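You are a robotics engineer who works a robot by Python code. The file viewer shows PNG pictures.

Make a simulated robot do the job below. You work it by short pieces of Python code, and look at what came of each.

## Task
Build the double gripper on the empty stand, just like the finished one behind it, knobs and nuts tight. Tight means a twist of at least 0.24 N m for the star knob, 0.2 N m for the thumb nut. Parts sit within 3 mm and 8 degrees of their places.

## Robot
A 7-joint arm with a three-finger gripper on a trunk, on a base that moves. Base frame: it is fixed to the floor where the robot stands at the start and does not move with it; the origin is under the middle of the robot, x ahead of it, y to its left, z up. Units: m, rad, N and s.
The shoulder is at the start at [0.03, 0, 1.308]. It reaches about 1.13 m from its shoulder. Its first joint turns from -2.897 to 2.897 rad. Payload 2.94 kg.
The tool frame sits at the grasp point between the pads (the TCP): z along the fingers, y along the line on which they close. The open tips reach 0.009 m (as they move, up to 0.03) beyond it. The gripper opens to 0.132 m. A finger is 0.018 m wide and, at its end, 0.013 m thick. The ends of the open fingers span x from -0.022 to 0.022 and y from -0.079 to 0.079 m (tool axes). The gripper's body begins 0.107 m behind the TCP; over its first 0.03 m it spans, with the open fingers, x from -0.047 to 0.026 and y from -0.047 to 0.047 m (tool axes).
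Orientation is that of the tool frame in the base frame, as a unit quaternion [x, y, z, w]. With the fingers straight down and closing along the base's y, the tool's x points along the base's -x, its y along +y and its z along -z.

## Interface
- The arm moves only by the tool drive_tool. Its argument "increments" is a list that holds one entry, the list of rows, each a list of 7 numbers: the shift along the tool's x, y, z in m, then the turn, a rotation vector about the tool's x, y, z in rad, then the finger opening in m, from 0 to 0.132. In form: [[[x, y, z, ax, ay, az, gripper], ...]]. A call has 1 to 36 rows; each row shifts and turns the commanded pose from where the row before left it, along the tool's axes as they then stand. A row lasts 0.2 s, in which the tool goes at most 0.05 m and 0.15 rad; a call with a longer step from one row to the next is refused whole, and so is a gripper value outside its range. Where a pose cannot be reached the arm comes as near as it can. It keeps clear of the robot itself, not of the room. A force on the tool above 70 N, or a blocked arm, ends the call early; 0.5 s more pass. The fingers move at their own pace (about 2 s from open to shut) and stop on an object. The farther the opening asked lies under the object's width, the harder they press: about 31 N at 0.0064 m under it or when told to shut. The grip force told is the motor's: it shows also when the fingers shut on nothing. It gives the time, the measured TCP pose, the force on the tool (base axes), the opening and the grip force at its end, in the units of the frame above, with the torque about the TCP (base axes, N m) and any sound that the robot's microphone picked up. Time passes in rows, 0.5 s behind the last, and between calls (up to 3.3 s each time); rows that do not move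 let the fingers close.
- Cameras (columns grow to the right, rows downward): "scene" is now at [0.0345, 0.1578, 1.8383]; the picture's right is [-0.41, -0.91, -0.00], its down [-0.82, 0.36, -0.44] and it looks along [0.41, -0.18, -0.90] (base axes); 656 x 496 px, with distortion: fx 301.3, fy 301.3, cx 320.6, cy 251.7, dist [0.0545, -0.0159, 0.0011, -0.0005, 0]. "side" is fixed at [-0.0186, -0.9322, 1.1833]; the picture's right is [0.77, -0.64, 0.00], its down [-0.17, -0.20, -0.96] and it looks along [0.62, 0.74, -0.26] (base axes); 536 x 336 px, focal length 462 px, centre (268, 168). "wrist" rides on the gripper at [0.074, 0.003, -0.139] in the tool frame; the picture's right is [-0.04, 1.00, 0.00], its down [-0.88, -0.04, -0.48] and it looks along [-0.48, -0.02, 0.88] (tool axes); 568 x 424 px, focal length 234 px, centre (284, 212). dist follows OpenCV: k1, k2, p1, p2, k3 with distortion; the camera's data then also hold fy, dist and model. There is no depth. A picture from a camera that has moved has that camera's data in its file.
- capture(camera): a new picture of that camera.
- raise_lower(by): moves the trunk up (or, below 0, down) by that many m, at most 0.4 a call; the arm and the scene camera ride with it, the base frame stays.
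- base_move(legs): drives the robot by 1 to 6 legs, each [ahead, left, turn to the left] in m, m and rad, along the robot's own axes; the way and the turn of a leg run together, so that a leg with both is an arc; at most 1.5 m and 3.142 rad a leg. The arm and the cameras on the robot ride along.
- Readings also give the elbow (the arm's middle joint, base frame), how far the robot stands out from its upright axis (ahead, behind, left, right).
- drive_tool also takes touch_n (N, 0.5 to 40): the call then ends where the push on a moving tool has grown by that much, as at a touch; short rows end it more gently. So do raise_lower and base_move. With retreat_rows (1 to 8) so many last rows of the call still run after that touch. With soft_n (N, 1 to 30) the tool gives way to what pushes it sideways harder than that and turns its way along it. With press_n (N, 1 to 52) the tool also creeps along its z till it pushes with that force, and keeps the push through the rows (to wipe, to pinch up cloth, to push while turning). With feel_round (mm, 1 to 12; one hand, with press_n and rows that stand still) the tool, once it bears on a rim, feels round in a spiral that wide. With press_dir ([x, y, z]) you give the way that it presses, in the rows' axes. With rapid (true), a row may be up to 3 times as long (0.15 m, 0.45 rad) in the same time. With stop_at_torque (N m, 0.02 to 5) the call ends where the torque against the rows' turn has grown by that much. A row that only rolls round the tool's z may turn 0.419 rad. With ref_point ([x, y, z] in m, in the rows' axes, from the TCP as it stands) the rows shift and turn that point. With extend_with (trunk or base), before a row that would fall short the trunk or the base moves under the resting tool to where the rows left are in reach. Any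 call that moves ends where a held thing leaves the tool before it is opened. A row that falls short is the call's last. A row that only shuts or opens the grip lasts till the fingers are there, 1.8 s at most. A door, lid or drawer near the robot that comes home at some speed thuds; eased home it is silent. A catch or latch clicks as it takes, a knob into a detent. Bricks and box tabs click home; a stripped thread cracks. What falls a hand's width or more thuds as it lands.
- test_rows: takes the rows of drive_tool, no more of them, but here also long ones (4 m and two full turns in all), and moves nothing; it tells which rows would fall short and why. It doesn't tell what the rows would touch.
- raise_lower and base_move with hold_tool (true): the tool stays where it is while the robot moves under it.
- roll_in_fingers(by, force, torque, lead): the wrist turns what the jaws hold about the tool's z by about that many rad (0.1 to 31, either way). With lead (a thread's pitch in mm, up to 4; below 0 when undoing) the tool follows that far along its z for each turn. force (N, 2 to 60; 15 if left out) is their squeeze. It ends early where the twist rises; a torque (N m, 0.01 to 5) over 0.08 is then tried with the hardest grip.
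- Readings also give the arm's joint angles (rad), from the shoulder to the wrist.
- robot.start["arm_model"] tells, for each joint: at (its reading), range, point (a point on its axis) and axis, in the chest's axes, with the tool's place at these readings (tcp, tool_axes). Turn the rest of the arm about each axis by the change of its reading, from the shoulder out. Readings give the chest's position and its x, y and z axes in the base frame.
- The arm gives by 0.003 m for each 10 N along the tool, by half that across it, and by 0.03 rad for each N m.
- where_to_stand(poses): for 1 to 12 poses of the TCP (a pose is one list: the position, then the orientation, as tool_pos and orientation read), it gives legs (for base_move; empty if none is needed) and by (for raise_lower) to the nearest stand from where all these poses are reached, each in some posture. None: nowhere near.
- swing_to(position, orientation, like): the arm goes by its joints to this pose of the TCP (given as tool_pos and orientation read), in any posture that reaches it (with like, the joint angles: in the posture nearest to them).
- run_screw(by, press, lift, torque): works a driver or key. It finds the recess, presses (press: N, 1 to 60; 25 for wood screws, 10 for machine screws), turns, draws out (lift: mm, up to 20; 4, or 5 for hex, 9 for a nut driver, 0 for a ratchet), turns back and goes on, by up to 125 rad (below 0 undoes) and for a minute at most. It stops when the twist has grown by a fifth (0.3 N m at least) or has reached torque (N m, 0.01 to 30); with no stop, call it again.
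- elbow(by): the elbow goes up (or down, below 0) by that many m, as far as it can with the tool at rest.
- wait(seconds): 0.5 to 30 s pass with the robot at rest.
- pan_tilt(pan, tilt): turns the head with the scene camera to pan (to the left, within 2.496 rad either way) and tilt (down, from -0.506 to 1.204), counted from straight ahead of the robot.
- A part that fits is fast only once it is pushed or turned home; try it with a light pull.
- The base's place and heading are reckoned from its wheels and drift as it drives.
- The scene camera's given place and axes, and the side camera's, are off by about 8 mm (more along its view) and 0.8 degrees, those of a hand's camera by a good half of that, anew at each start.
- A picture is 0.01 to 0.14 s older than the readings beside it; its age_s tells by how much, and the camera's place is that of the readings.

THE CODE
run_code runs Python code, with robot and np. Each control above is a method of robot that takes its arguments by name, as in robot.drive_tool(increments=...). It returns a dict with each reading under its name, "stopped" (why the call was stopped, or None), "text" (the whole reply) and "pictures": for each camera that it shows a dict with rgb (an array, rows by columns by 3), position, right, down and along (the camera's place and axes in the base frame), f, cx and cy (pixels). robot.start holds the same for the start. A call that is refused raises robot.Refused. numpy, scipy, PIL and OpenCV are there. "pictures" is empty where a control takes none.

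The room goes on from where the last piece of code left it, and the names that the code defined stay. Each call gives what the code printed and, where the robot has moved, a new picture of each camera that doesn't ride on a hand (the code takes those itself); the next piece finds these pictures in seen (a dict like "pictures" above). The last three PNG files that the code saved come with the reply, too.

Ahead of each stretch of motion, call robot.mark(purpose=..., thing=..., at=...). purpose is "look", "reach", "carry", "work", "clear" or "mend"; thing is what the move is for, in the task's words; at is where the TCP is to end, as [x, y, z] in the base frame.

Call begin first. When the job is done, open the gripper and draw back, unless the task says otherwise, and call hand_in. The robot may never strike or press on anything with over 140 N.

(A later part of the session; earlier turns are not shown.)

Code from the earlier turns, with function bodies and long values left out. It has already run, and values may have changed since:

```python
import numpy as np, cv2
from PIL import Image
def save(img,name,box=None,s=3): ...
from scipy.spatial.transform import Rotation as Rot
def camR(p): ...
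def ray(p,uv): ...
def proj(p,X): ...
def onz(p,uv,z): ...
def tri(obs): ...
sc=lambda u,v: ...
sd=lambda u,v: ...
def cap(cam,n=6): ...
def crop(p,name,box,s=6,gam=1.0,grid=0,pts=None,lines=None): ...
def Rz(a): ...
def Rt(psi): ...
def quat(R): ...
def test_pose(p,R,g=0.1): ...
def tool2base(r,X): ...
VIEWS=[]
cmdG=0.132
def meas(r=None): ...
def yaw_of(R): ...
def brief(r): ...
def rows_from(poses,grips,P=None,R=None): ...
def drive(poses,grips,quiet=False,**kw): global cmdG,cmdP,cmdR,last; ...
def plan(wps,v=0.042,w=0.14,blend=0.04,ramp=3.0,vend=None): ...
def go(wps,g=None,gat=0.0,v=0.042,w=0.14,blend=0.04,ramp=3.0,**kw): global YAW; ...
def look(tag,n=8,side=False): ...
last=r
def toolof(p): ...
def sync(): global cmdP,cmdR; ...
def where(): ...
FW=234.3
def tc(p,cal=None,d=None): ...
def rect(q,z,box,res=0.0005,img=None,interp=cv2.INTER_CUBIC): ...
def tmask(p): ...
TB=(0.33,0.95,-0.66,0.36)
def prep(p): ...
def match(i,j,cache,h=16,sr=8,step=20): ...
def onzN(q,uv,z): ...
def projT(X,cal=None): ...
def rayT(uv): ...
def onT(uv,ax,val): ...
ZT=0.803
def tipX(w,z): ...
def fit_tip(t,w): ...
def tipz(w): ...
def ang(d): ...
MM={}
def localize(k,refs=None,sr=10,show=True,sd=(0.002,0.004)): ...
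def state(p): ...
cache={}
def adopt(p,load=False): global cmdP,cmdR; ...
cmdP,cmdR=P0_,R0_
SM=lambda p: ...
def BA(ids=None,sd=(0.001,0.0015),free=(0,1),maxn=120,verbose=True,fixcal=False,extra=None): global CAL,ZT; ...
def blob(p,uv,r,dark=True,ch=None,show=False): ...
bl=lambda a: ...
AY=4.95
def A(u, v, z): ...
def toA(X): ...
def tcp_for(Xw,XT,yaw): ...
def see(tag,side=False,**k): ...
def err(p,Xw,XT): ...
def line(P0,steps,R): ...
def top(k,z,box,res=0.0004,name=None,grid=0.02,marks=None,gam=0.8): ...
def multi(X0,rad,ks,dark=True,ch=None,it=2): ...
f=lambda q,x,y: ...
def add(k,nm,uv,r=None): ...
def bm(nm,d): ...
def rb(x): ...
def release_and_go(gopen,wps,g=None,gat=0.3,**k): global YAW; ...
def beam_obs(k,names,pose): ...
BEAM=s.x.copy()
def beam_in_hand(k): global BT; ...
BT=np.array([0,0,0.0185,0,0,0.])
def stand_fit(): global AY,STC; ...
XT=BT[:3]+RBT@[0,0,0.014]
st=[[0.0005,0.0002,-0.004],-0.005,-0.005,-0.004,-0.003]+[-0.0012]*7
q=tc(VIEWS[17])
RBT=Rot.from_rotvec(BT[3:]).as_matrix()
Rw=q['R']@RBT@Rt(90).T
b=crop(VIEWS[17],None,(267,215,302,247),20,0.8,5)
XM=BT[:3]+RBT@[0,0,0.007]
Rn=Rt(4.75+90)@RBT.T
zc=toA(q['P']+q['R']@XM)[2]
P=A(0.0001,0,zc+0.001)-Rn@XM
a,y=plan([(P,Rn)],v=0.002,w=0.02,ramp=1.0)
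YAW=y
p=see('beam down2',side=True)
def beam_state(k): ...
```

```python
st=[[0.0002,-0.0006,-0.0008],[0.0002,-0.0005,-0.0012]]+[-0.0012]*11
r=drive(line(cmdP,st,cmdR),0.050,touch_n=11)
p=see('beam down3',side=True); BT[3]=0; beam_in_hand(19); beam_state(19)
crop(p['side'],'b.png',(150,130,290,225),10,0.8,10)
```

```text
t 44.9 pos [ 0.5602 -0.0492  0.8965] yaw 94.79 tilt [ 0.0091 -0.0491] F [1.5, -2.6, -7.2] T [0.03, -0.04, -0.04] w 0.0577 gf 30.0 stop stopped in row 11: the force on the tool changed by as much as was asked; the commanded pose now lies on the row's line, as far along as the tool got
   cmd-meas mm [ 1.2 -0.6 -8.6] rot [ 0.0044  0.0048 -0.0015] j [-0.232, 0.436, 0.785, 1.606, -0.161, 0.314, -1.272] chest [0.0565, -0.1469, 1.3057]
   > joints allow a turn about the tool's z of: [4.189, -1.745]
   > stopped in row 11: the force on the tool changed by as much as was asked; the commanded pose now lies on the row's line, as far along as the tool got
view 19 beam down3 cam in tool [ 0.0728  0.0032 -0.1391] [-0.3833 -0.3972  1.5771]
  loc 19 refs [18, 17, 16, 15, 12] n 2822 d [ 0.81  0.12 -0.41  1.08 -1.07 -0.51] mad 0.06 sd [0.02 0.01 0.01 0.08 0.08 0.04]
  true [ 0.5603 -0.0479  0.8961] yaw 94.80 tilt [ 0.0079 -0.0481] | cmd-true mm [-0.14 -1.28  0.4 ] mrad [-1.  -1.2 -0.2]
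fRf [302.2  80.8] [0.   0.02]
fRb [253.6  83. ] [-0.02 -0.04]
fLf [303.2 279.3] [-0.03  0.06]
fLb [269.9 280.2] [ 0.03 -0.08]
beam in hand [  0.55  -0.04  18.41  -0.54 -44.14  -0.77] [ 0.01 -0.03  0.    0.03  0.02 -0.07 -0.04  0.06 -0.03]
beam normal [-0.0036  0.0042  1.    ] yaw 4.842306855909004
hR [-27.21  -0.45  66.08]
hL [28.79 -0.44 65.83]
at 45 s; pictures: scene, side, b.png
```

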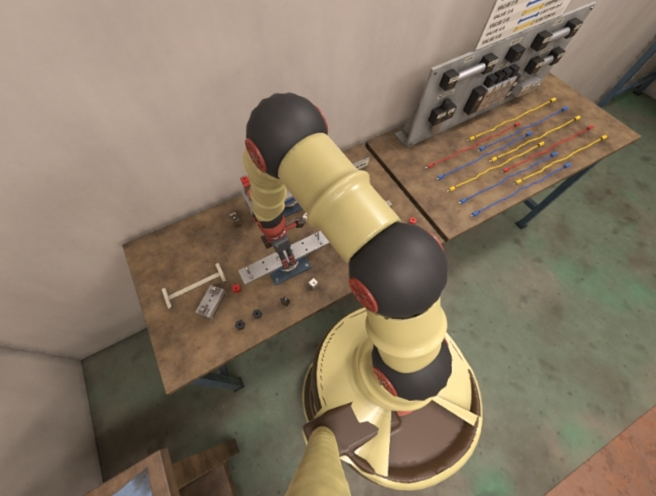

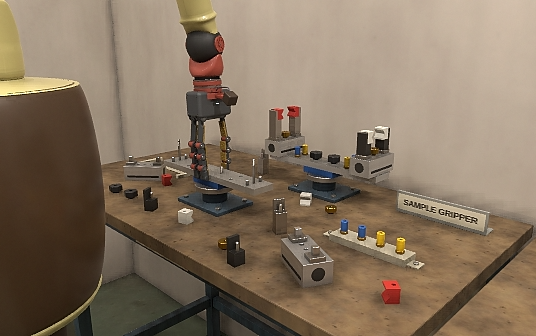

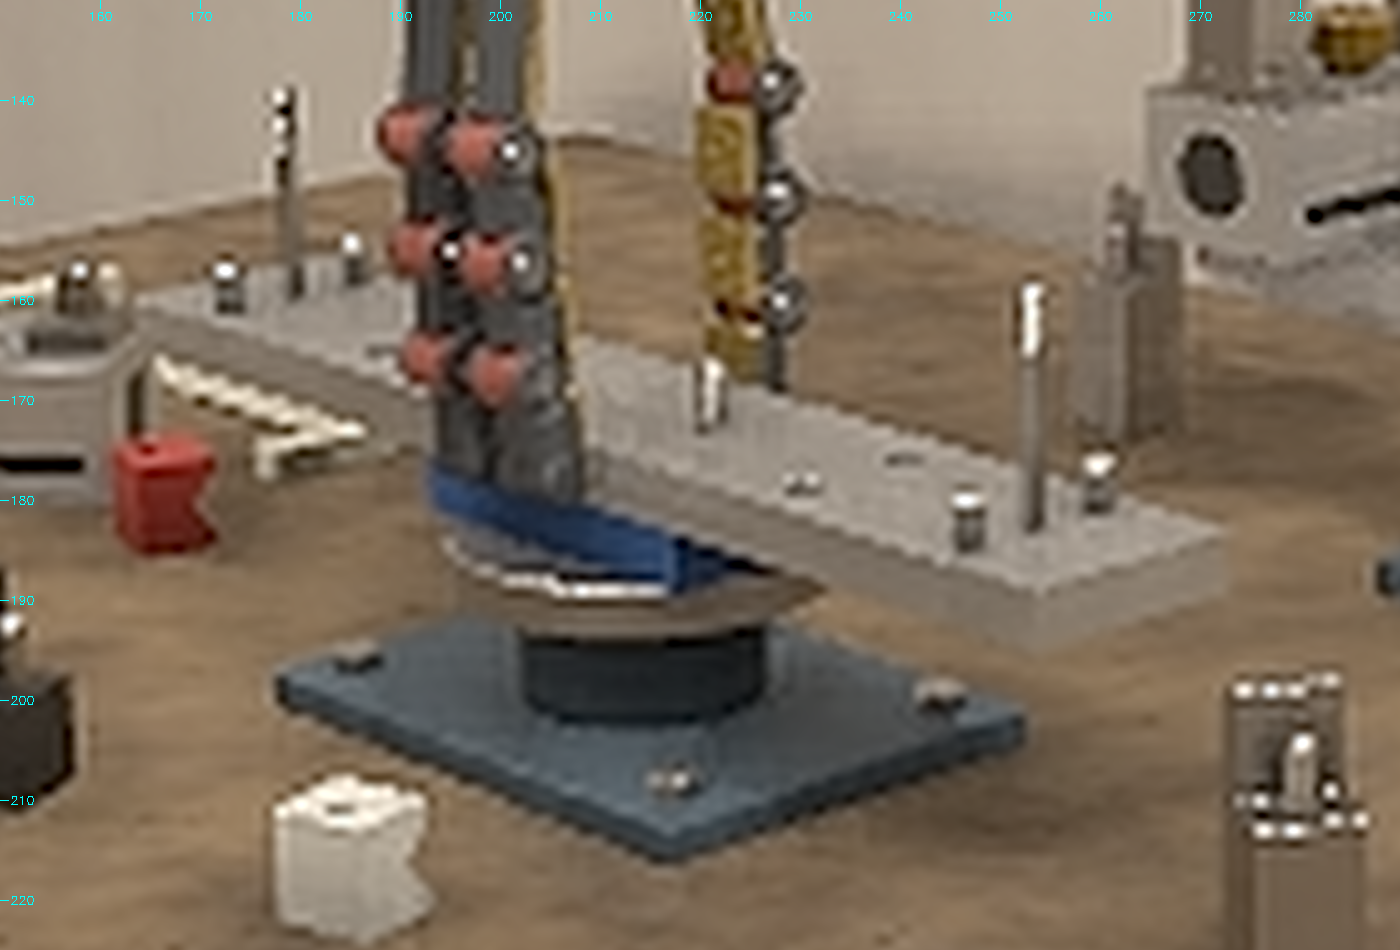

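```python
r=drive(line(cmdP,[[0,-0.0003,-0.0012],-0.0012,-0.0012,0,0],cmdR),0.050)
p=see('beam seated'); BT[3]=0; beam_in_hand(20); beam_state(20)
box=(0.38,0.46,0.08,0.21)
Image.fromarray(np.vstack([np.hstack([top(k,ZT+0.018,box,0.0002) for k in kk]) for kk in((9,13),(10,0))])).save('a.png')
crop(VIEWS[13],'b.png',(505,210,568,300),12,0.6,5)
crop(VIEWS[9],'c.png',(435,0,568,45),11,0.6,5)
```

```text
t 45.9 pos [ 0.5602 -0.0494  0.8965] yaw 94.79 tilt [ 0.0091 -0.0491] F [-1.5, 0.4, 4.4] T [0.13, 0.01, 0.0] w 0.0577 gf 30.1 stop None
   cmd-meas mm [ 0.  -0.1 -3.6] rot [0. 0. 0.] j [-0.23, 0.442, 0.784, 1.602, -0.159, 0.316, -1.276] chest [0.0543, -0.1464, 1.3075]
   > mean force: [-1.85, 0.16, 3.83]
   > joints allow a turn about the tool's z of: [4.189, -1.745]
view 20 beam seated cam in tool [ 0.0728  0.0032 -0.1391] [-0.383  -0.3973  1.5768]
  loc 20 refs [19, 18, 17, 16, 15] n 3453 d [ 0.81  0.12 -0.45  1.17 -0.97 -0.52] mad 0.06 sd [0.01 0.01 0.01 0.07 0.07 0.03]
  true [ 0.5604 -0.0481  0.8961] yaw 94.81 tilt [ 0.0082 -0.0481] | cmd-true mm [-0.17 -1.37 -3.15] mrad [-1.  -1.  -0.4]
fRf [302.3  80.8] [0.   0.04]
fRb [253.5  83. ] [ 0.04 -0.02]
fLf [303.2 279.2] [-0.02  0.1 ]
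fLb [269.9 280.2] [ 0.04 -0.07]
beam in hand [  0.55  -0.04  18.46  -0.66 -44.94  -0.69] [ 0.01 -0.03  0.    0.03  0.02 -0.08 -0.04  0.07 -0.03]
beam normal [-0.0037  0.0034  1.    ] yaw 4.850165076811084
hR [-27.41  -0.43  65.97]
hL [28.59 -0.42 65.76]
at 46 s; pictures: scene, side, a.png, b.png, c.png
```

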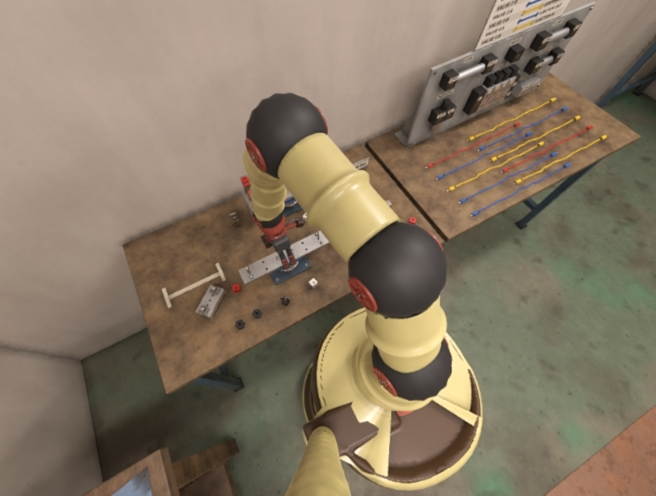

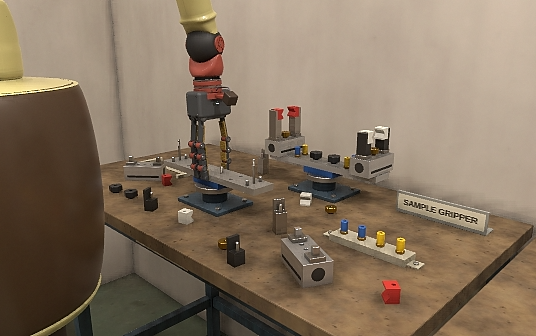

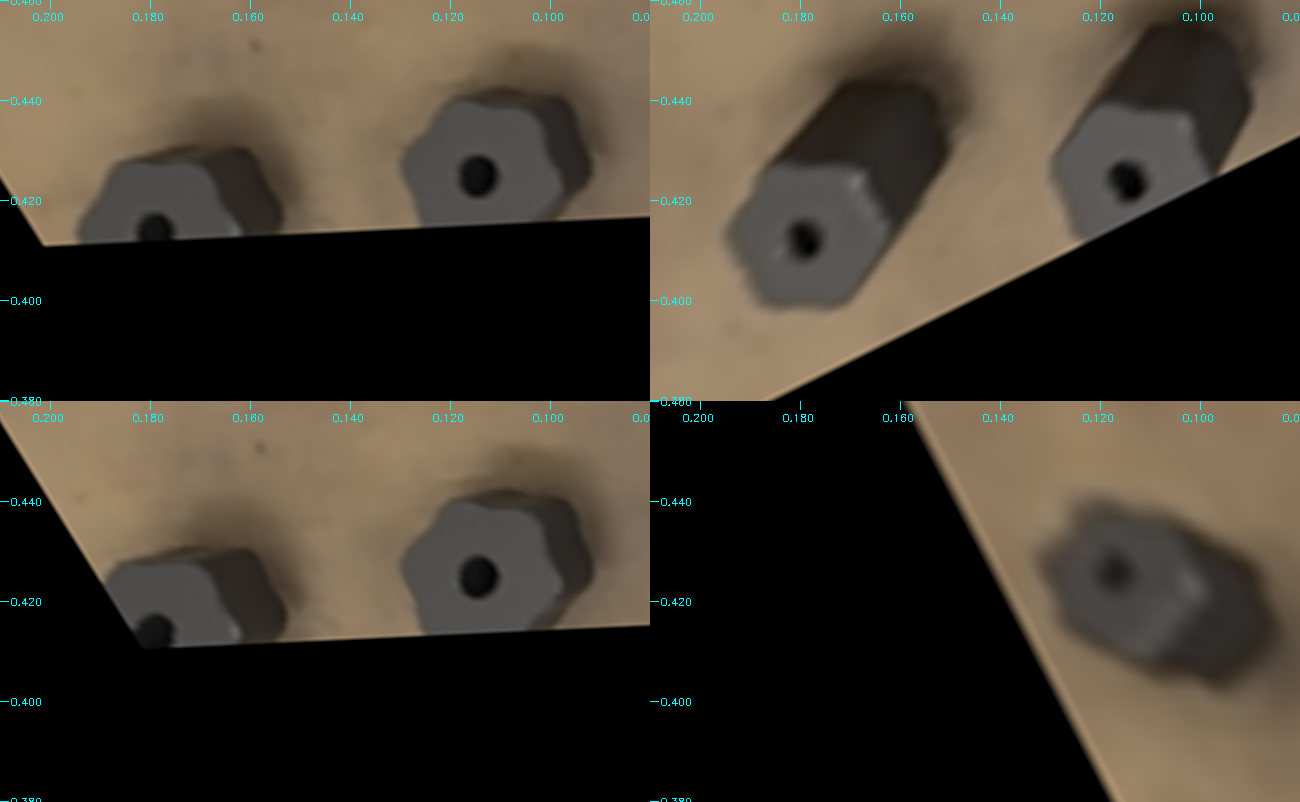

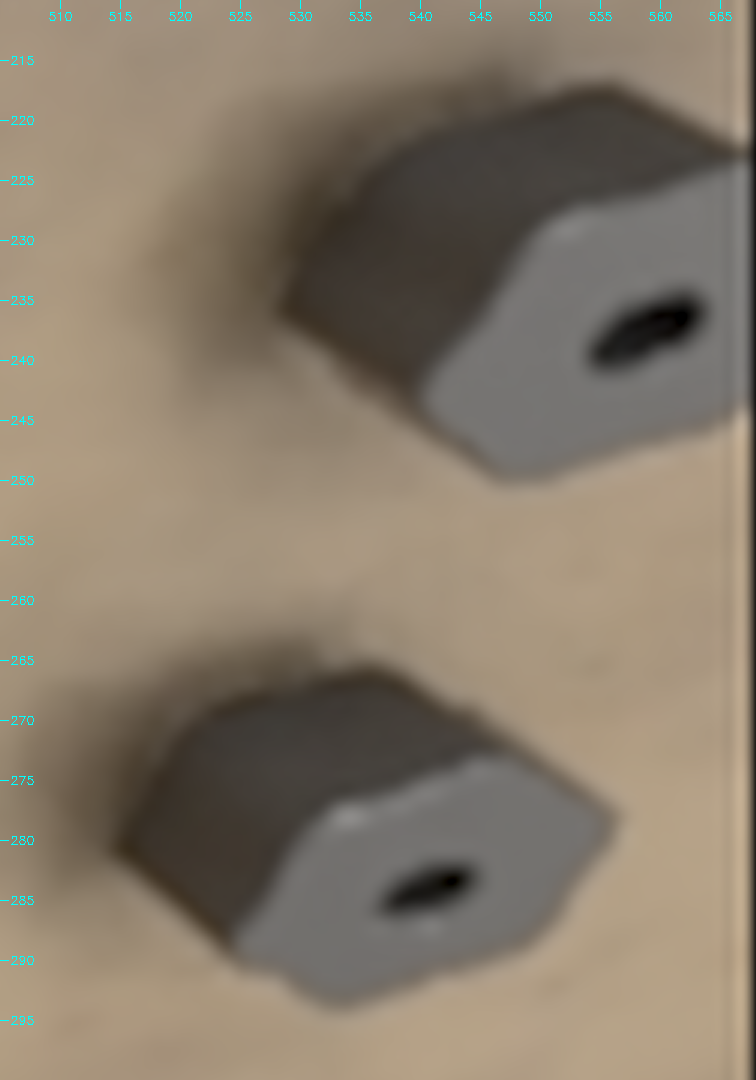

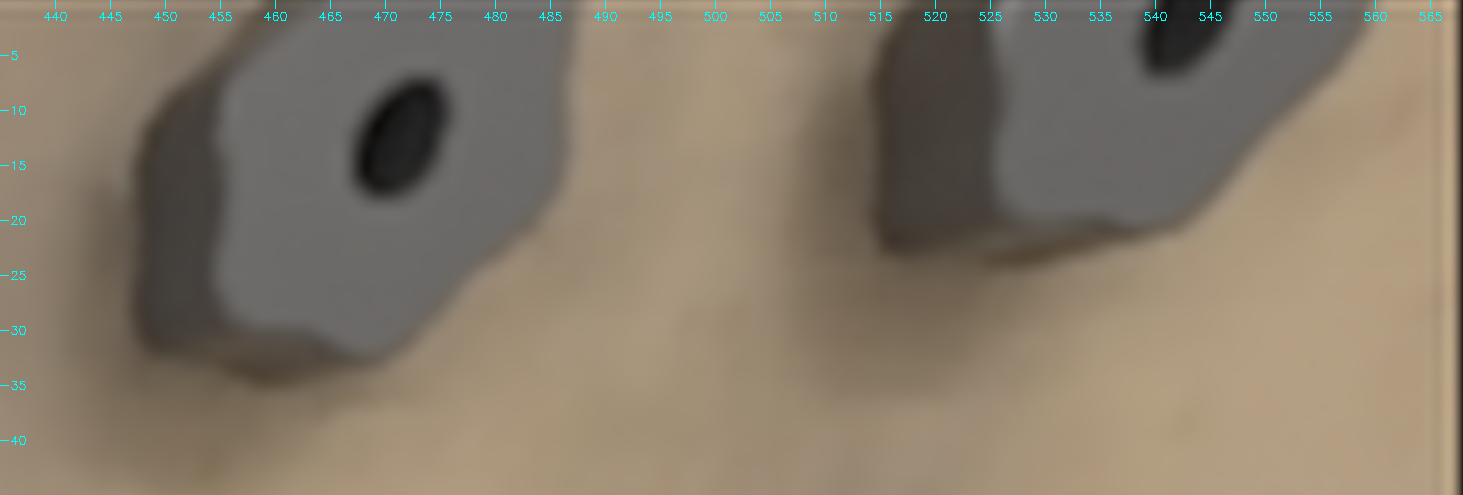

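```python
def tipz(w): return 0.03-(0.057-np.sqrt(0.057**2-(w/2-0.022)**2))
def boxpts(c,yaw,hu,hv,z0,z1,st=0.004):
    us=np.linspace(-hu,hu,max(2,int(2*hu/st)+1)); vs=np.linspace(-hv,hv,max(2,int(2*hv/st)+1)); zs=np.linspace(z0,z1,max(2,int((z1-z0)/st)+1))
    V,U,Z=np.meshgrid(vs,us,zs,indexing='ij'); m=(abs(U)==hu)|(abs(V)==hv)|(Z==z1)
    return np.c_[V[m],U[m],Z[m]]@Rz(np.radians(yaw)).T+[c[0],c[1],ZT]
def cylpts(c,r,z0,z1):
    t=np.arange(0,2*np.pi,min(0.8,0.003/r)); zs=np.linspace(z0,z1,max(2,int((z1-z0)/0.004)+1))
    return np.array([[c[0]+k*r*np.cos(a),c[1]+k*r*np.sin(a),ZT+z] for z in zs for a in t for k in((1,) if z<z1 else(1,0.5,0))])
OB={'beam':boxpts(A(0,0,0),AY,0.1665,0.0293,0.066,0.080),'stand':boxpts(A(0,0,0),AY,0.075,0.055,0,0.012),'flange':cylpts(A(0,0,0),0.046,0.04,0.065),
 'bstudL':cylpts(A(0.138,0,0),0.003,0.08,0.142),'bstudR':cylpts(A(-0.138,0,0),0.003,0.08,0.142),'studL':cylpts(A(0.028,0,0),0.004,0.08,0.096),'studR':cylpts(A(-0.028,0,0),0.004,0.08,0.096),
 'knob1':cylpts((0.4248,0.1143),0.016,0,0.0195),'knob2':cylpts((0.4132,0.179),0.016,0,0.0195),'blk1':cylpts((0.428,0.008),0.014,0,0.046),'blk2':cylpts((0.424,-0.326),0.014,0,0.046),
 'st1':cylpts((0.566,-0.272),0.014,0,0.07),'st2':cylpts((0.797,0.088),0.014,0,0.07),'whF':cylpts((0.448,-0.108),0.015,0,0.021),'whB':cylpts((0.722,-0.192),0.015,0,0.021),
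 'red1':cylpts((0.532,-0.574),0.015,0,0.021),'red2':cylpts((0.545,0.15),0.015,0,0.021),'nutF':cylpts((0.442,-0.268),0.012,0,0.016),'nutB':cylpts((0.722,-0.272),0.012,0,0.016),
 'modL':boxpts((0.526,0.243),-40,0.05,0.024,0,0.058),'modR':boxpts((0.493,-0.423),-24,0.05,0.024,0,0.058),'strip':boxpts((0.642,-0.444),5,0.078,0.017,0,0.038),
 'sample':boxpts((0.822,-0.157),5,0.167,0.03,0,0.105),'sampleL':boxpts((0.81,-0.02),5,0.024,0.05,0.08,0.21),'sampleR':boxpts((0.834,-0.295),5,0.024,0.05,0.08,0.19)}
def gboxes(w,held=None):
    t=tipz(w)+0.0015; h=w/2
    B=[((-0.022,h,t-0.022),(0.022,h+0.013,t)),((-0.009,-h-0.013,t-0.022),(0.009,-h,t)),
       ((-0.025,h,t-0.085),(0.025,h+0.019,t-0.02)),((-0.012,-h-0.019,t-0.085),(0.012,-h,t-0.02)),
       ((-0.025,min(h,0.02),-0.107),(0.025,max(h+0.019,0.045),t-0.085)),((-0.012,-max(h+0.019,0.045),-0.107),(0.012,-min(h,0.02),t-0.085)),
       ((-0.05,-0.055,-0.25),(0.04,0.055,-0.107)),((0.04,-0.02,-0.18),(0.105,0.025,-0.125))]
    if held is not None: B.append(held)
    return np.array(B)
def clearance(poses,gs,held=None,skip=(),P0=None):
    seq=[(cmdP,cmdR)]+list(poses); ws=[last['gripper_width']]+list(gs); out={}
    for i in range(len(seq)-1):
        for s in(0.33,0.66,1):
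            P=seq[i][0]*(1-s)+seq[i+1][0]*s; R=seq[i][1]@Rot.from_rotvec(s*Rot.from_matrix(seq[i][1].T@seq[i+1][1]).as_rotvec()).as_matrix()
            Bx=np.vstack([gboxes(w,held) for w in {ws[max(i-2,0)],ws[i+1]}])
            for k,X in OB.items():
                if k in skip or np.linalg.norm(X[0,:2]-P[:2])>0.45: continue
                Y=(X-P)@R; Y=Y[(abs(Y[:,0])<0.14)&(abs(Y[:,1])<0.12)&(Y[:,2]<0.1)]
                if not len(Y): continue
                d=np.linalg.norm(np.maximum(np.maximum(Bx[:,0][:,None]-Y,Y-Bx[:,1][:,None]),0),axis=2).min()
                if d<out.get(k,(1,))[0]: out[k]=(d,i)
    return [(k,round(d*1e3,1),i) for k,(d,i) in sorted(out.items(),key=lambda a:a[1])[:5]]
def trip(wps,g=None,gat=0.0,held=None,skip=(),need=0.003,dry=False,v=0.042,w=0.14,blend=0.04,ramp=3.0,w0=None,**kw):
    global YAW
    poses,y=plan(wps,v,w,blend,ramp); n=len(poses)
    gs=[cmdG if (g is None or i<gat*n) else g for i in range(n)]
    c=clearance(poses,[max(x,last['gripper_width']) for x in gs] if held is not None else gs,held,skip); print('  rows',n,'clear',c)
    if dry: return
    assert not c or c[0][1]>=need*1e3,'too close'
    r=drive(poses,gs,**kw); YAW=y; return r
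adopt(VIEWS[20],True)
robot.mark(purpose='clear',thing='cross beam',at=(cmdP+[0,0,0.05]).tolist())
drive([(cmdP,cmdR)],0.074,quiet=True)
K=np.array([0.4248,0.1143,ZT+0.0372])
robot.mark(purpose='reach',thing='star knob',at=K.tolist())
trip([(cmdP+[0,0,0.06],cmdR),([0.44,0.085,0.95],84),(K+[0,0,0.022],83)],g=0.046,gat=0.35,skip=('flange',))
p=see('over knob1')
save(p['rgb'],'a.png',None,2.5)
```

```text
true [ 0.5604 -0.0481  0.8961] yaw 94.81 tilt [ 0.0082 -0.0481] | cmd-true mm [-0.17 -1.37 -3.15] mrad [-1.  -1.  -0.4]
  rows 11 clear [('beam', np.float64(7.4), 0), ('knob1', np.float64(10.8), 10), ('knob2', np.float64(26.3), 10), ('studL', np.float64(29.7), 4), ('bstudL', np.float64(32.3), 6)]
t 50.1 pos [0.4249 0.1109 0.8545] yaw 83.11 tilt [-0.0013  0.0015] F [-1.0, 0.3, 0.2] T [0.02, -0.07, -0.02] w 0.0453 gf 0.1 stop None
   cmd-meas mm [-0.1  3.4  2.5] rot [-0.0015 -0.0013 -0.0018] j [-0.644, 0.433, 0.881, 1.665, 0.012, 0.159, -0.82] chest [0.0547, -0.1449, 1.3064]
   > joints allow a turn about the tool's z of: [3.84, -2.094]
view 21 over knob1 cam in tool [ 0.072   0.0035 -0.1398] [-0.383  -0.3979  1.5799]
  loc 21 refs [19, 20, 18, 17, 16] n 41 d [ 0.91  0.88  0.56 -3.25 -1.87  0.82] mad 0.09 sd [0.09 0.14 0.21 2.08 0.6  0.33]
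  true [0.4254 0.1138 0.8559] yaw 83.03 tilt [-0.0018 -0.0013] | cmd-true mm [-0.62  0.47  1.12] mrad [ 1.3 -1.8 -0.6]
at 50 s; pictures: scene, side, a.png
```

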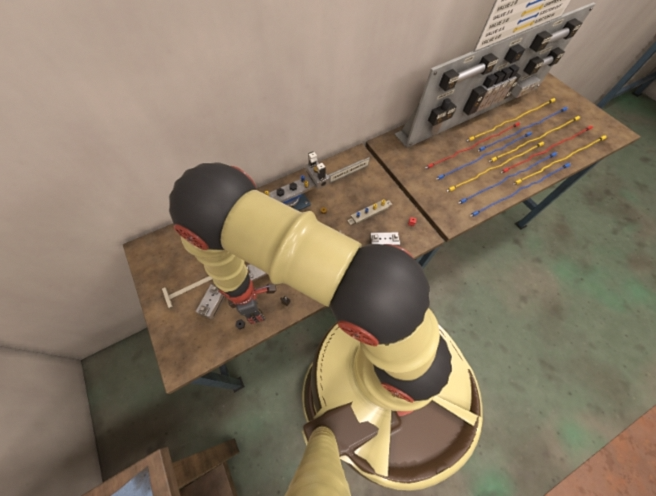

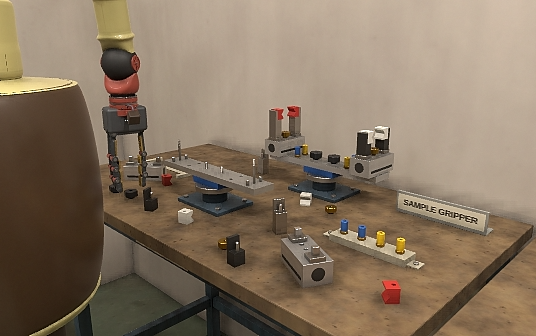

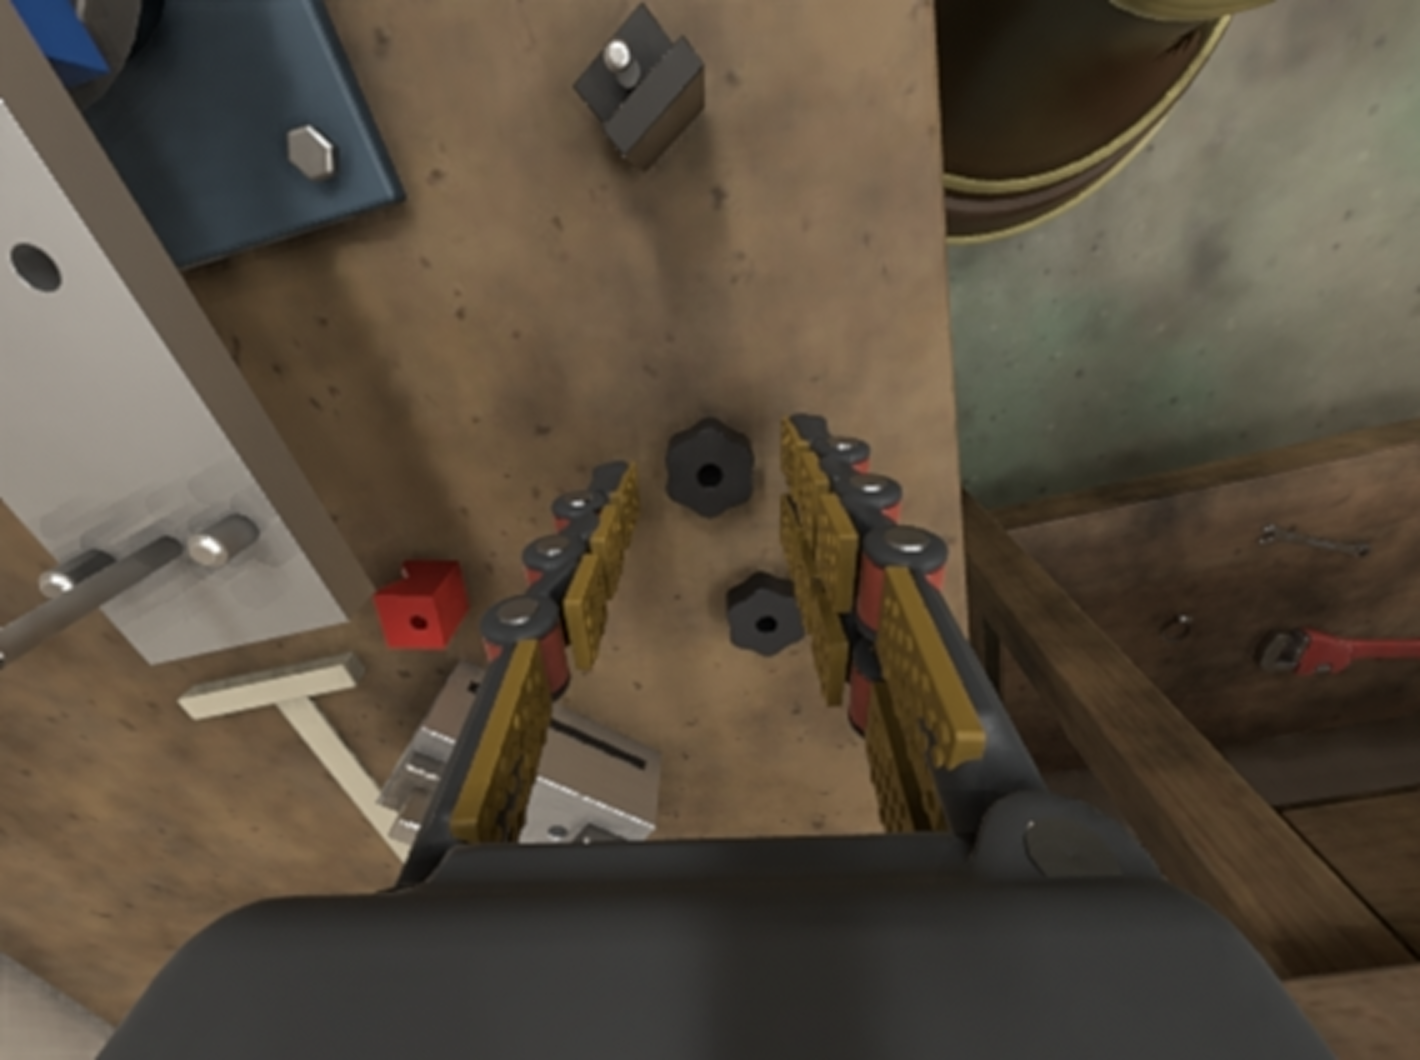

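```python
def gmask(w):
    m=np.zeros((424,568),np.uint8)
    for lo,hi in gboxes(w)[:6]:
        c=np.array([[x,y,z] for x in(lo[0],hi[0]) for y in(lo[1],hi[1]) for z in(max(lo[2],-0.1),hi[2])]); uv=projT(c)
        cv2.fillConvexPoly(m,cv2.convexHull(np.round(uv).astype(np.int32)),1)
    return cv2.dilate(m,np.ones((5,5)))
def tmask(p):
    a=cv2.GaussianBlur(p['f32'],(0,0),0.7); r,g,b=a[...,0]+1,a[...,1],a[...,2]
    m=(g/r>0.66)&(g/r<0.9)&(b/r>0.38)&(b/r<0.78)&(r>45)
    m=cv2.morphologyEx(m.astype(np.uint8),cv2.MORPH_CLOSE,np.ones((2,2)))
    m[gmask(p['w'])>0]=0
    m[335:]=0; m[:2]=0; m[:,:2]=0; m[:,-2:]=0
    return cv2.erode(m,np.ones((7,7))).astype(np.float32)
LOW={}
def lowmask(k):
    if k not in LOW:
        q=tc(VIEWS[k]); M,xs,ys=rect(q,ZT,TB,0.008,cv2.erode(tmask(VIEWS[k]),np.ones((9,9))),cv2.INTER_NEAREST); X,Y=np.meshgrid(xs,ys,indexing='ij')
        d=np.sqrt((X-q['position'][0])**2+(Y-q['position'][1])**2+(ZT-q['position'][2])**2)
        LOW[k]=M*(Y>-0.635+0.085*(X-0.4))*(X>0.35-0.085*Y)*(X<0.91-0.085*Y)*np.clip((0.3/d)**2,0,1)
    return LOW[k]
def pick_refs(k,n=5):
    me=lowmask(k).copy(); c=[j for j in range(2,len(VIEWS)) if j!=k and 'd' in VIEWS[j] and not VIEWS[j].get('skip')]; out=[]
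    for _ in range(n):
        s=[(np.sum(me*lowmask(j))*(1.3 if j in KEY else 1),j) for j in c if j not in out]; b,j=max(s)
        if b<3: break
        out.append(j); me*=1-0.6*lowmask(j)
    return out
KEY=set(range(2,21))
def see(tag,side=False,**k):
    p=look(tag,side=side); i=len(VIEWS)-1; localize(i,refs=pick_refs(i),**k); LOW.pop(i,None); state(p)
    if len(cache)>25: cache.clear()
    return p
cache.clear()
for ij in [ij for ij in MM if 21 in ij]: del MM[ij]
localize(21,refs=pick_refs(21)); state(VIEWS[21])
X,e=multi([0.4248,0.1143,ZT+0.019],0.004,[9,10,21]); print(X.round(4),X[2]-ZT,e)
X2,e=multi([0.4132,0.179,ZT+0.019],0.0037,[13,21]); print(X2.round(4),X2[2]-ZT,e)
Image.fromarray(top(21,X[2],(0.39,0.46,0.085,0.205),0.0001,gam=0.55,marks=[X,X2],grid=0.01)).save('a.png')
m=tmask(VIEWS[21]); save((VIEWS[21]['rgb']*(0.3+0.7*m[...,None])).astype(np.uint8),'b.png',None,1.5)
```

```text
loc 21 refs [10, 9, 14, 11, 12] n 332 d [ 0.91  0.73  0.23 -1.14 -2.15  0.35] mad 0.08 sd [0.05 0.05 0.11 0.71 0.65 0.28]
  true [0.4254 0.1137 0.8555] yaw 83.01 tilt [-0.0015  0.0008] | cmd-true mm [-0.62  0.62  1.44] mrad [-0.8 -1.5 -0.1]
[0.4251 0.1137 0.817 ] 0.019232006720248718 [array([-0., -0.]), array([0.1, 0.1]), array([ 0., -0.])]
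[0.4135 0.1783 0.8166] 0.018863741198455797 [array([-0.,  0.]), array([ 0., -0.])]
at 50 s; pictures: a.png, b.png
```

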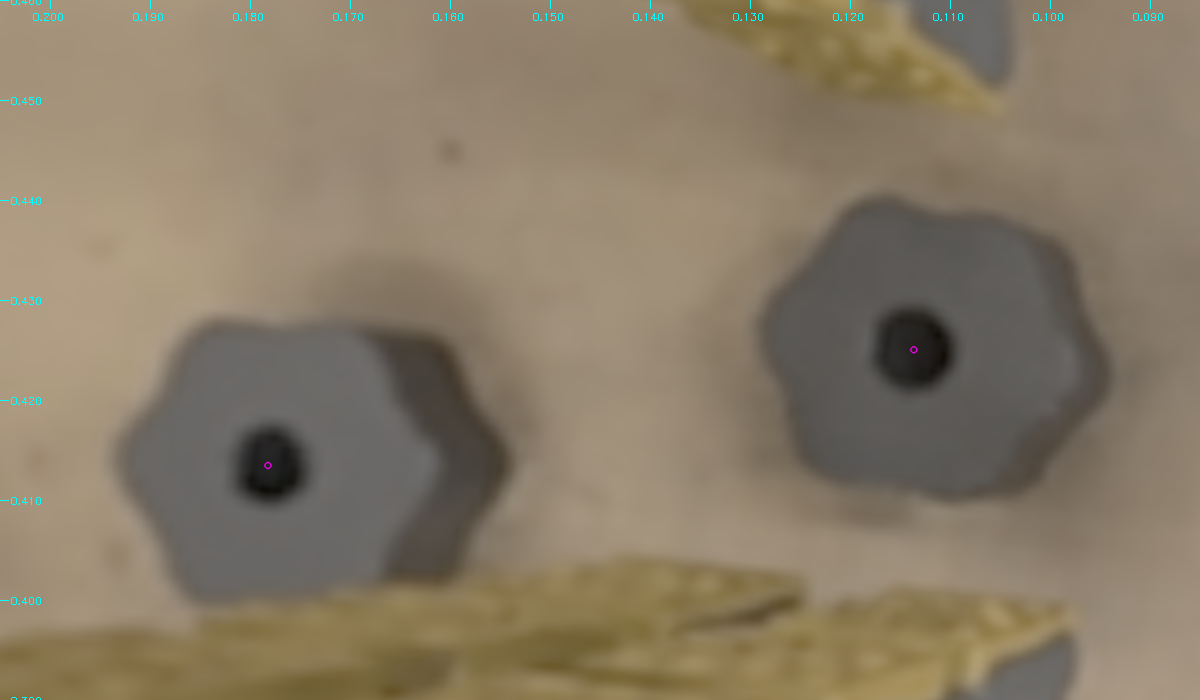

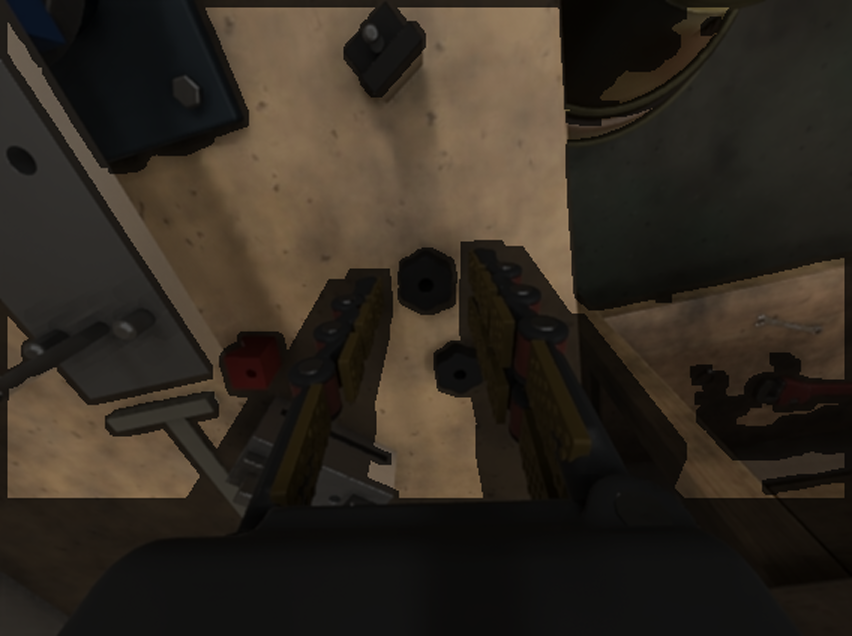

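```python
def grasp(P,yaw,wshut,wmid=None,v=0.012):
    global YAW
    a,y=plan([(P,yaw)],v=v,ramp=1.5)
    gs=[cmdG]*len(a)
    if wmid: gs[-1]=wmid
    r=drive(a+[a[-1]],gs+[wshut]); YAW=y; return r
KN2=X2.copy()
adopt(VIEWS[21])
grasp([X[0],X[1],ZT+0.0372],81.5,0.020)
p=see('knob1 gripped')
def inhand(k,ztop,rad,dark=True,ch=None,guess=None):
    """round spot on a gripped part that still stands at height ztop: its place in the tool frame"""
    q=tc(VIEWS[k]); X0=np.r_[q['P'][:2],ZT+ztop] if guess is None else guess; uv=proj(q,X0)[0]; r=rad*FW/((X0-q['position'])@q['along'])
    uv=blob(VIEWS[k],uv,r*0.95,dark,ch,True); X=onz(q,uv,ZT+ztop); XT=(X-q['P'])@q['R']; print('  in hand mm',(XT*1e3).round(2),'uv',uv.round(2)); return XT,uv
KT,uv=inhand(22,0.019,0.004)
crop(p,'a.png',(235,155,335,245),10,0.6,5,pts=[uv])
```

```text
true [0.4254 0.1137 0.8555] yaw 83.01 tilt [-0.0015  0.0008] | cmd-true mm [-0.62  0.62  1.44] mrad [-0.8 -1.5 -0.1]
t 52.3 pos [0.4237 0.1125 0.8347] yaw 81.40 tilt [-0.0039  0.0045] F [1.2, 0.4, 0.1] T [-0.01, -0.01, -0.01] w 0.032 gf 31.1 stop None
   cmd-meas mm [1.4 1.2 0.3] rot [-0.0045 -0.0039  0.0017] j [-0.646, 0.478, 0.894, 1.632, 0.04, 0.133, -0.813] chest [0.0549, -0.1449, 1.3064]
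   > joints allow a turn about the tool's z of: [6.283, -2.094]
view 22 knob1 gripped cam in tool [ 0.0715  0.0033 -0.1401] [-0.3809 -0.3995  1.5791]
  loc 22 refs [21, 11, 9, 14, 12] n 449 d [-0.23 -0.62 -1.14 -0.51 -0.48  0.2 ] mad 0.07 sd [0.03 0.03 0.05 0.39 0.24 0.19]
  true [0.4237 0.1144 0.8346] yaw 81.31 tilt [-0.0033  0.0039] | cmd-true mm [ 1.36 -0.72  0.35] mrad [-3.9 -3.3  3.3]
   blob [284.01 199.87   5.21   0.41   0.04] mad 0.06
  in hand mm [ 0.39  0.71 17.86] uv [284.01 199.87]
at 52 s; pictures: scene, side, a.png
```

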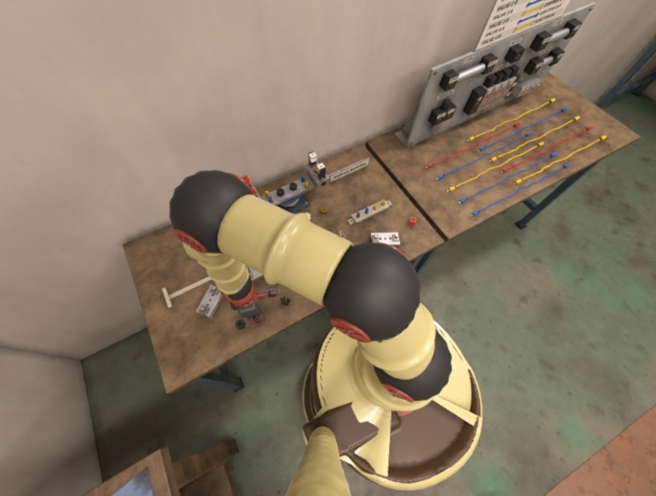

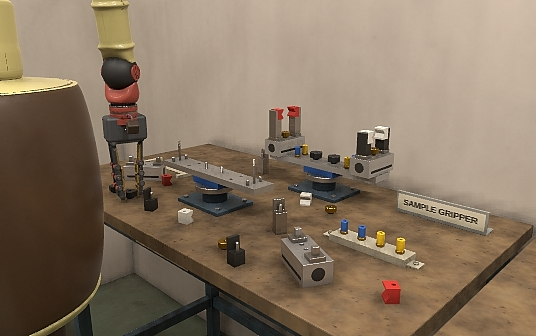

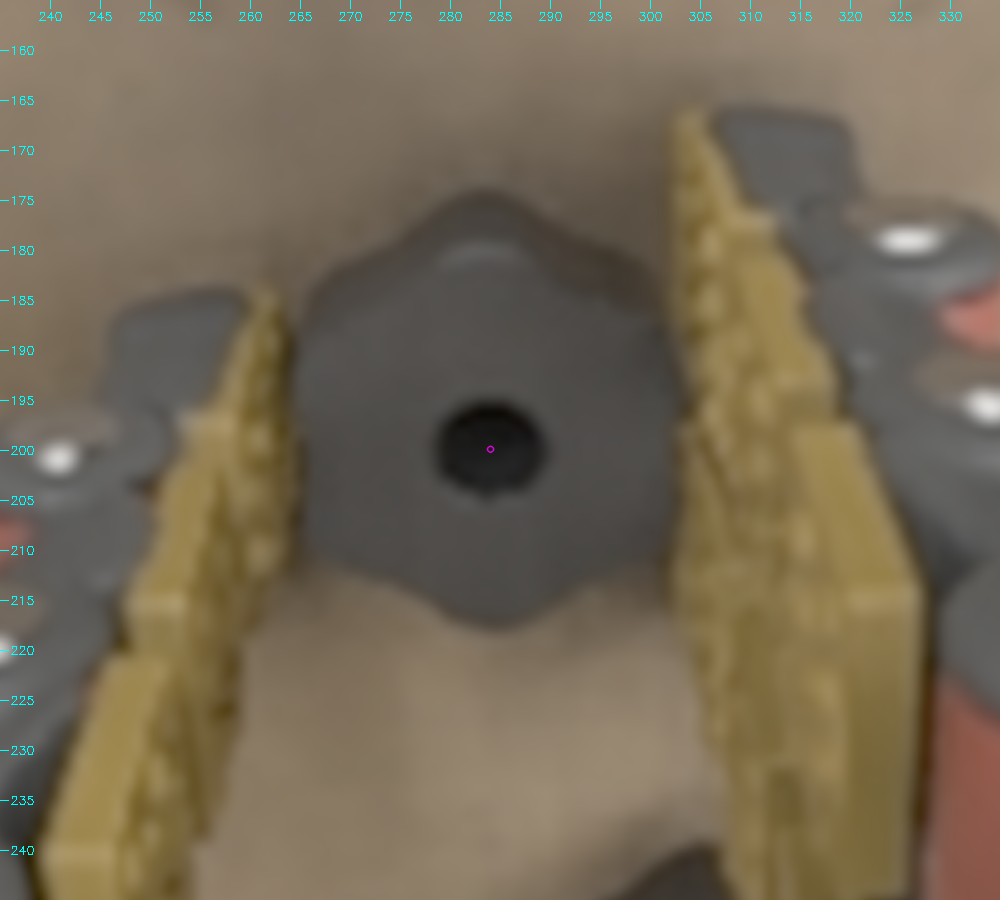

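```python
def bottom(k,XT,h):
    R=tc(VIEWS[k])['R']; return XT+R.T@[0,0,-h]
KB=bottom(22,KT,0.019); print(KB)
adopt(VIEWS[22],True); del OB['knob1']
TG=A(-0.028,0,0.096); yw=88
T=tcp_for(TG+[0,0,0.005],KB,yw)
robot.mark(purpose='carry',thing='star knob',at=(T-[0,0,0.008]).tolist())
HB=((-0.016,-0.016,0.018),(0.016,0.016,0.037))
trip([(cmdP+[0.005,-0.005,0.125],83),(T+[0,0,0.03],yw),(T,yw)],held=HB)
p=see('knob1 pre',side=True); e=err(p,TG,KB)
print(blob(p,uv,5,show=True))
save(p['rgb'],'a.png',None,2.5)
```

```text
[0.00045332 0.00063288 0.03685586]
  true [0.4237 0.1144 0.8346] yaw 81.31 tilt [-0.0033  0.0039] | cmd-true mm [ 1.36 -0.72  0.35] mrad [-3.9 -3.3  3.3]
  rows 12 clear [('studR', np.float64(4.9), 11), ('beam', np.float64(20.9), 11), ('knob2', np.float64(23.1), 0), ('studL', np.float64(32.1), 11), ('flange', np.float64(35.9), 11)]
t 55.2 pos [ 0.5641 -0.0786  0.9365] yaw 87.89 tilt [ 0.0027 -0.0057] F [-0.2, -0.3, -0.2] T [0.0, -0.02, 0.0] w 0.032 gf 30.6 stop None
   cmd-meas mm [ 0.1  1.  -0.9] rot [0.0057 0.0027 0.0019] j [-0.145, 0.358, 0.759, 1.658, -0.014, 0.36, -1.379] chest [0.0539, -0.1468, 1.307]
   > joints allow a turn about the tool's z of: [4.363, -1.571]
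view 23 knob1 pre cam in tool [ 0.0726  0.003  -0.138 ] [-0.3811 -0.3999  1.5759]
  loc 23 refs [20, 18, 15, 11, 19] n 1912 d [ 0.51 -0.13  0.81  0.38  0.57 -0.13] mad 0.06 sd [0.03 0.03 0.01 0.18 0.13 0.05]
  true [ 0.5648 -0.0773  0.9363] yaw 87.95 tilt [ 0.0032 -0.0049] | cmd-true mm [-0.62 -0.31 -0.71] mrad [4.9 3.2 0.9]
  part - target mm [0.73 0.13 5.71]
   blob [284.8  200.42   4.81   0.27  -0.2 ] mad 0.14
[284.80106175 200.41908537]
at 55 s; pictures: scene, side, a.png
```

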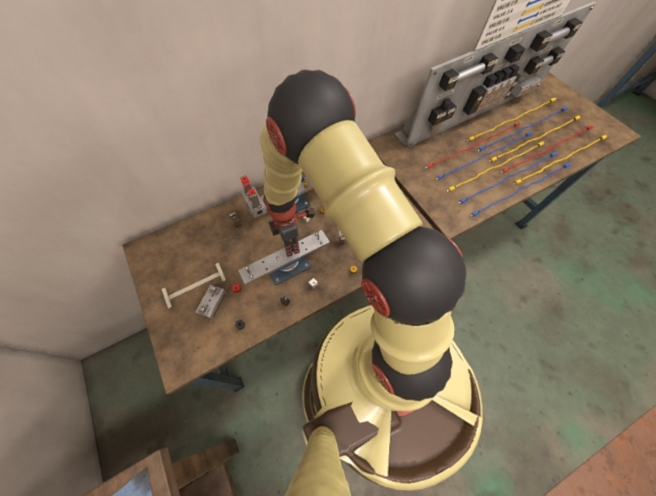

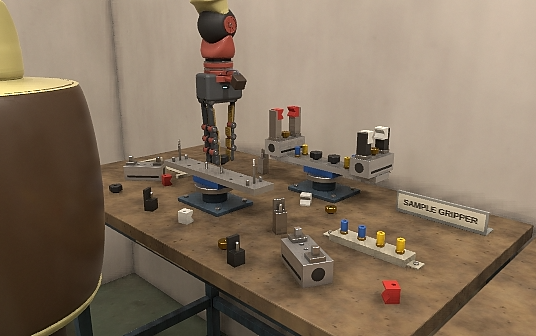

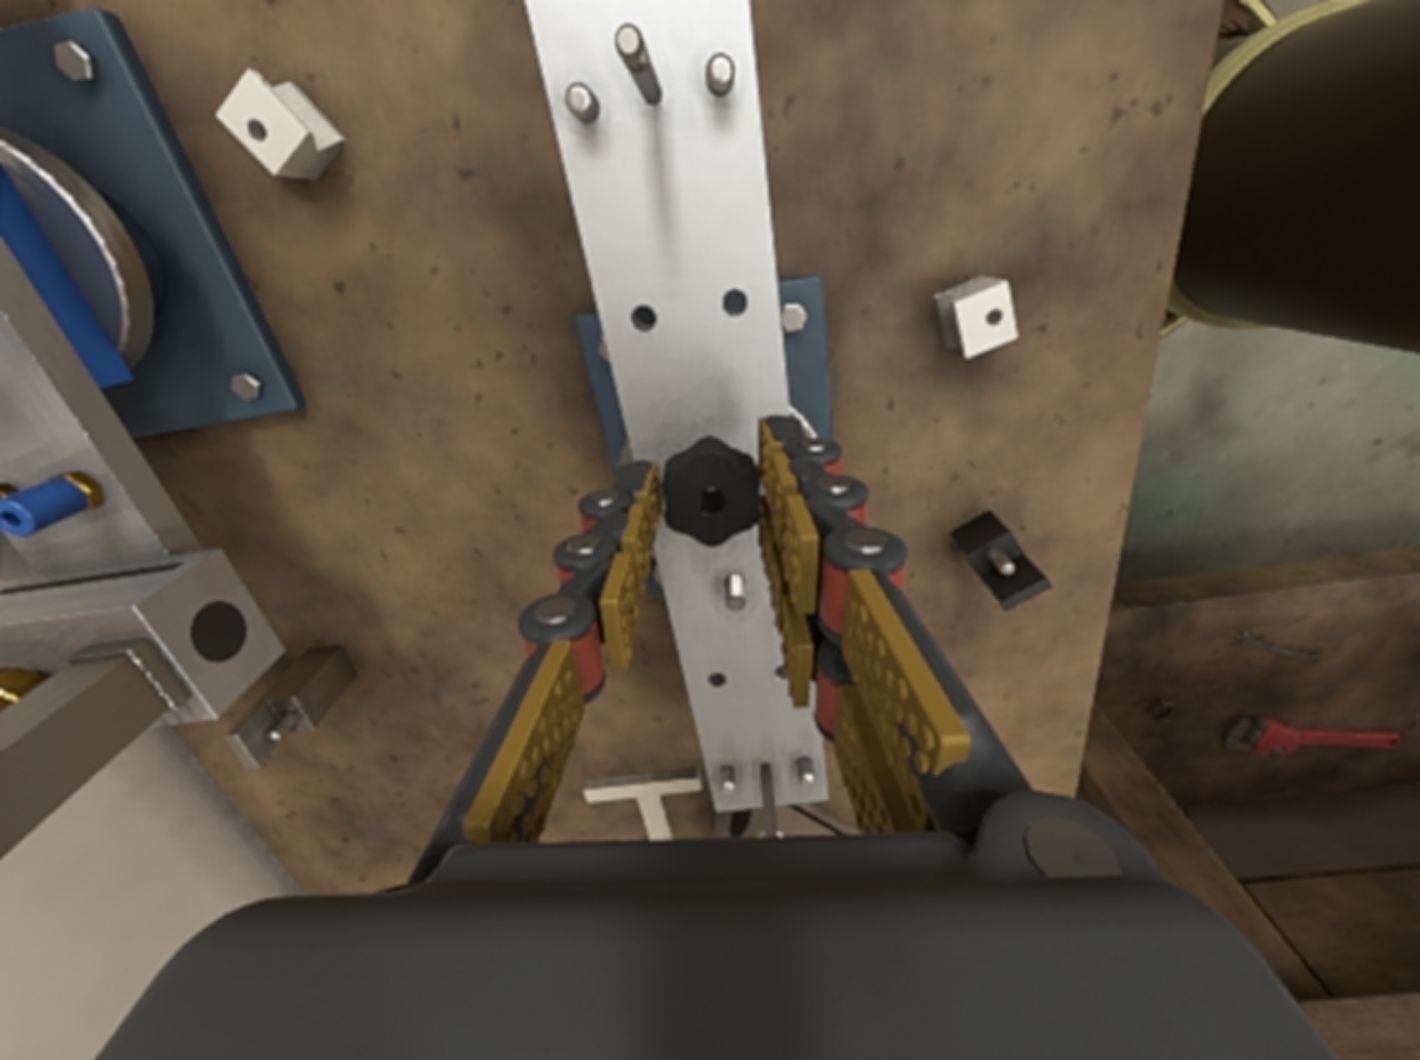

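```python
a=crop(VIEWS[22],None,(258,168,312,224),12,0.5,5,pts=[uv]); b=crop(VIEWS[23],None,(258,168,312,224),12,0.5,5,pts=[uv]); Image.fromarray(np.hstack([a,b])).save('a.png')
```

```text
at 55 s; pictures: a.png
```

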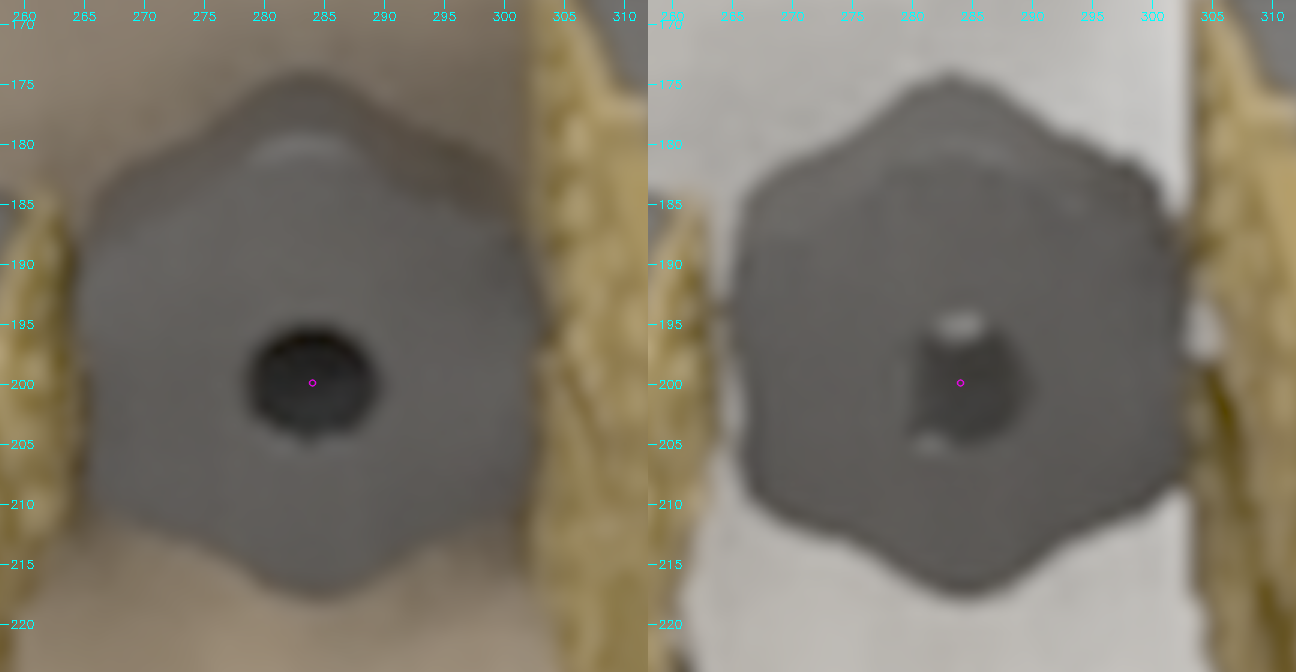

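```python
adopt(VIEWS[23])
st=[[-e[0],-e[1],-0.002]]+[-0.0012]*16
r=drive(line(cmdP,st,cmdR),cmdG,touch_n=4)
p=see('knob1 on',side=True); e=err(p,TG,KB)
crop(p['side'],'b.png',(185,135,255,195),16,0.8,10)
```

```text
true [ 0.5648 -0.0773  0.9363] yaw 87.95 tilt [ 0.0032 -0.0049] | cmd-true mm [-0.62 -0.31 -0.71] mrad [4.9 3.2 0.9]
t 58.7 pos [ 0.5646 -0.0794  0.9202] yaw 87.89 tilt [ 0.0027 -0.0057] F [0.9, -1.8, -0.6] T [-0.03, -0.05, -0.03] w 0.032 gf 31.4 stop stopped in row 15: the force on the tool changed by as much as was asked; the commanded pose now lies on the row's line, as far along as the tool got
   cmd-meas mm [-0.6  2.  -5.1] rot [ 0.0008 -0.0004  0.001 ] j [-0.147, 0.387, 0.771, 1.641, -0.017, 0.333, -1.374] chest [0.0544, -0.1463, 1.3067]
   > joints allow a turn about the tool's z of: [4.363, -1.571]
   > stopped in row 15: the force on the tool changed by as much as was asked; the commanded pose now lies on the row's line, as far along as the tool got
view 24 knob1 on cam in tool [ 0.0728  0.0047 -0.1379] [-0.3829 -0.3977  1.5742]
  loc 24 refs [20, 18, 23, 19, 15] n 2342 d [ 1.6   0.4   0.69  0.36 -1.04 -2.64] mad 0.06 sd [0.02 0.02 0.01 0.15 0.11 0.04]
  true [ 0.5642 -0.0777  0.9198] yaw 87.93 tilt [ 0.0028 -0.0051] | cmd-true mm [ 0.39 -1.71  0.39] mrad [-0.7  0.  -0.7]
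  part - target mm [  0.16  -0.25 -10.82]
at 59 s; pictures: scene, side, b.png
```

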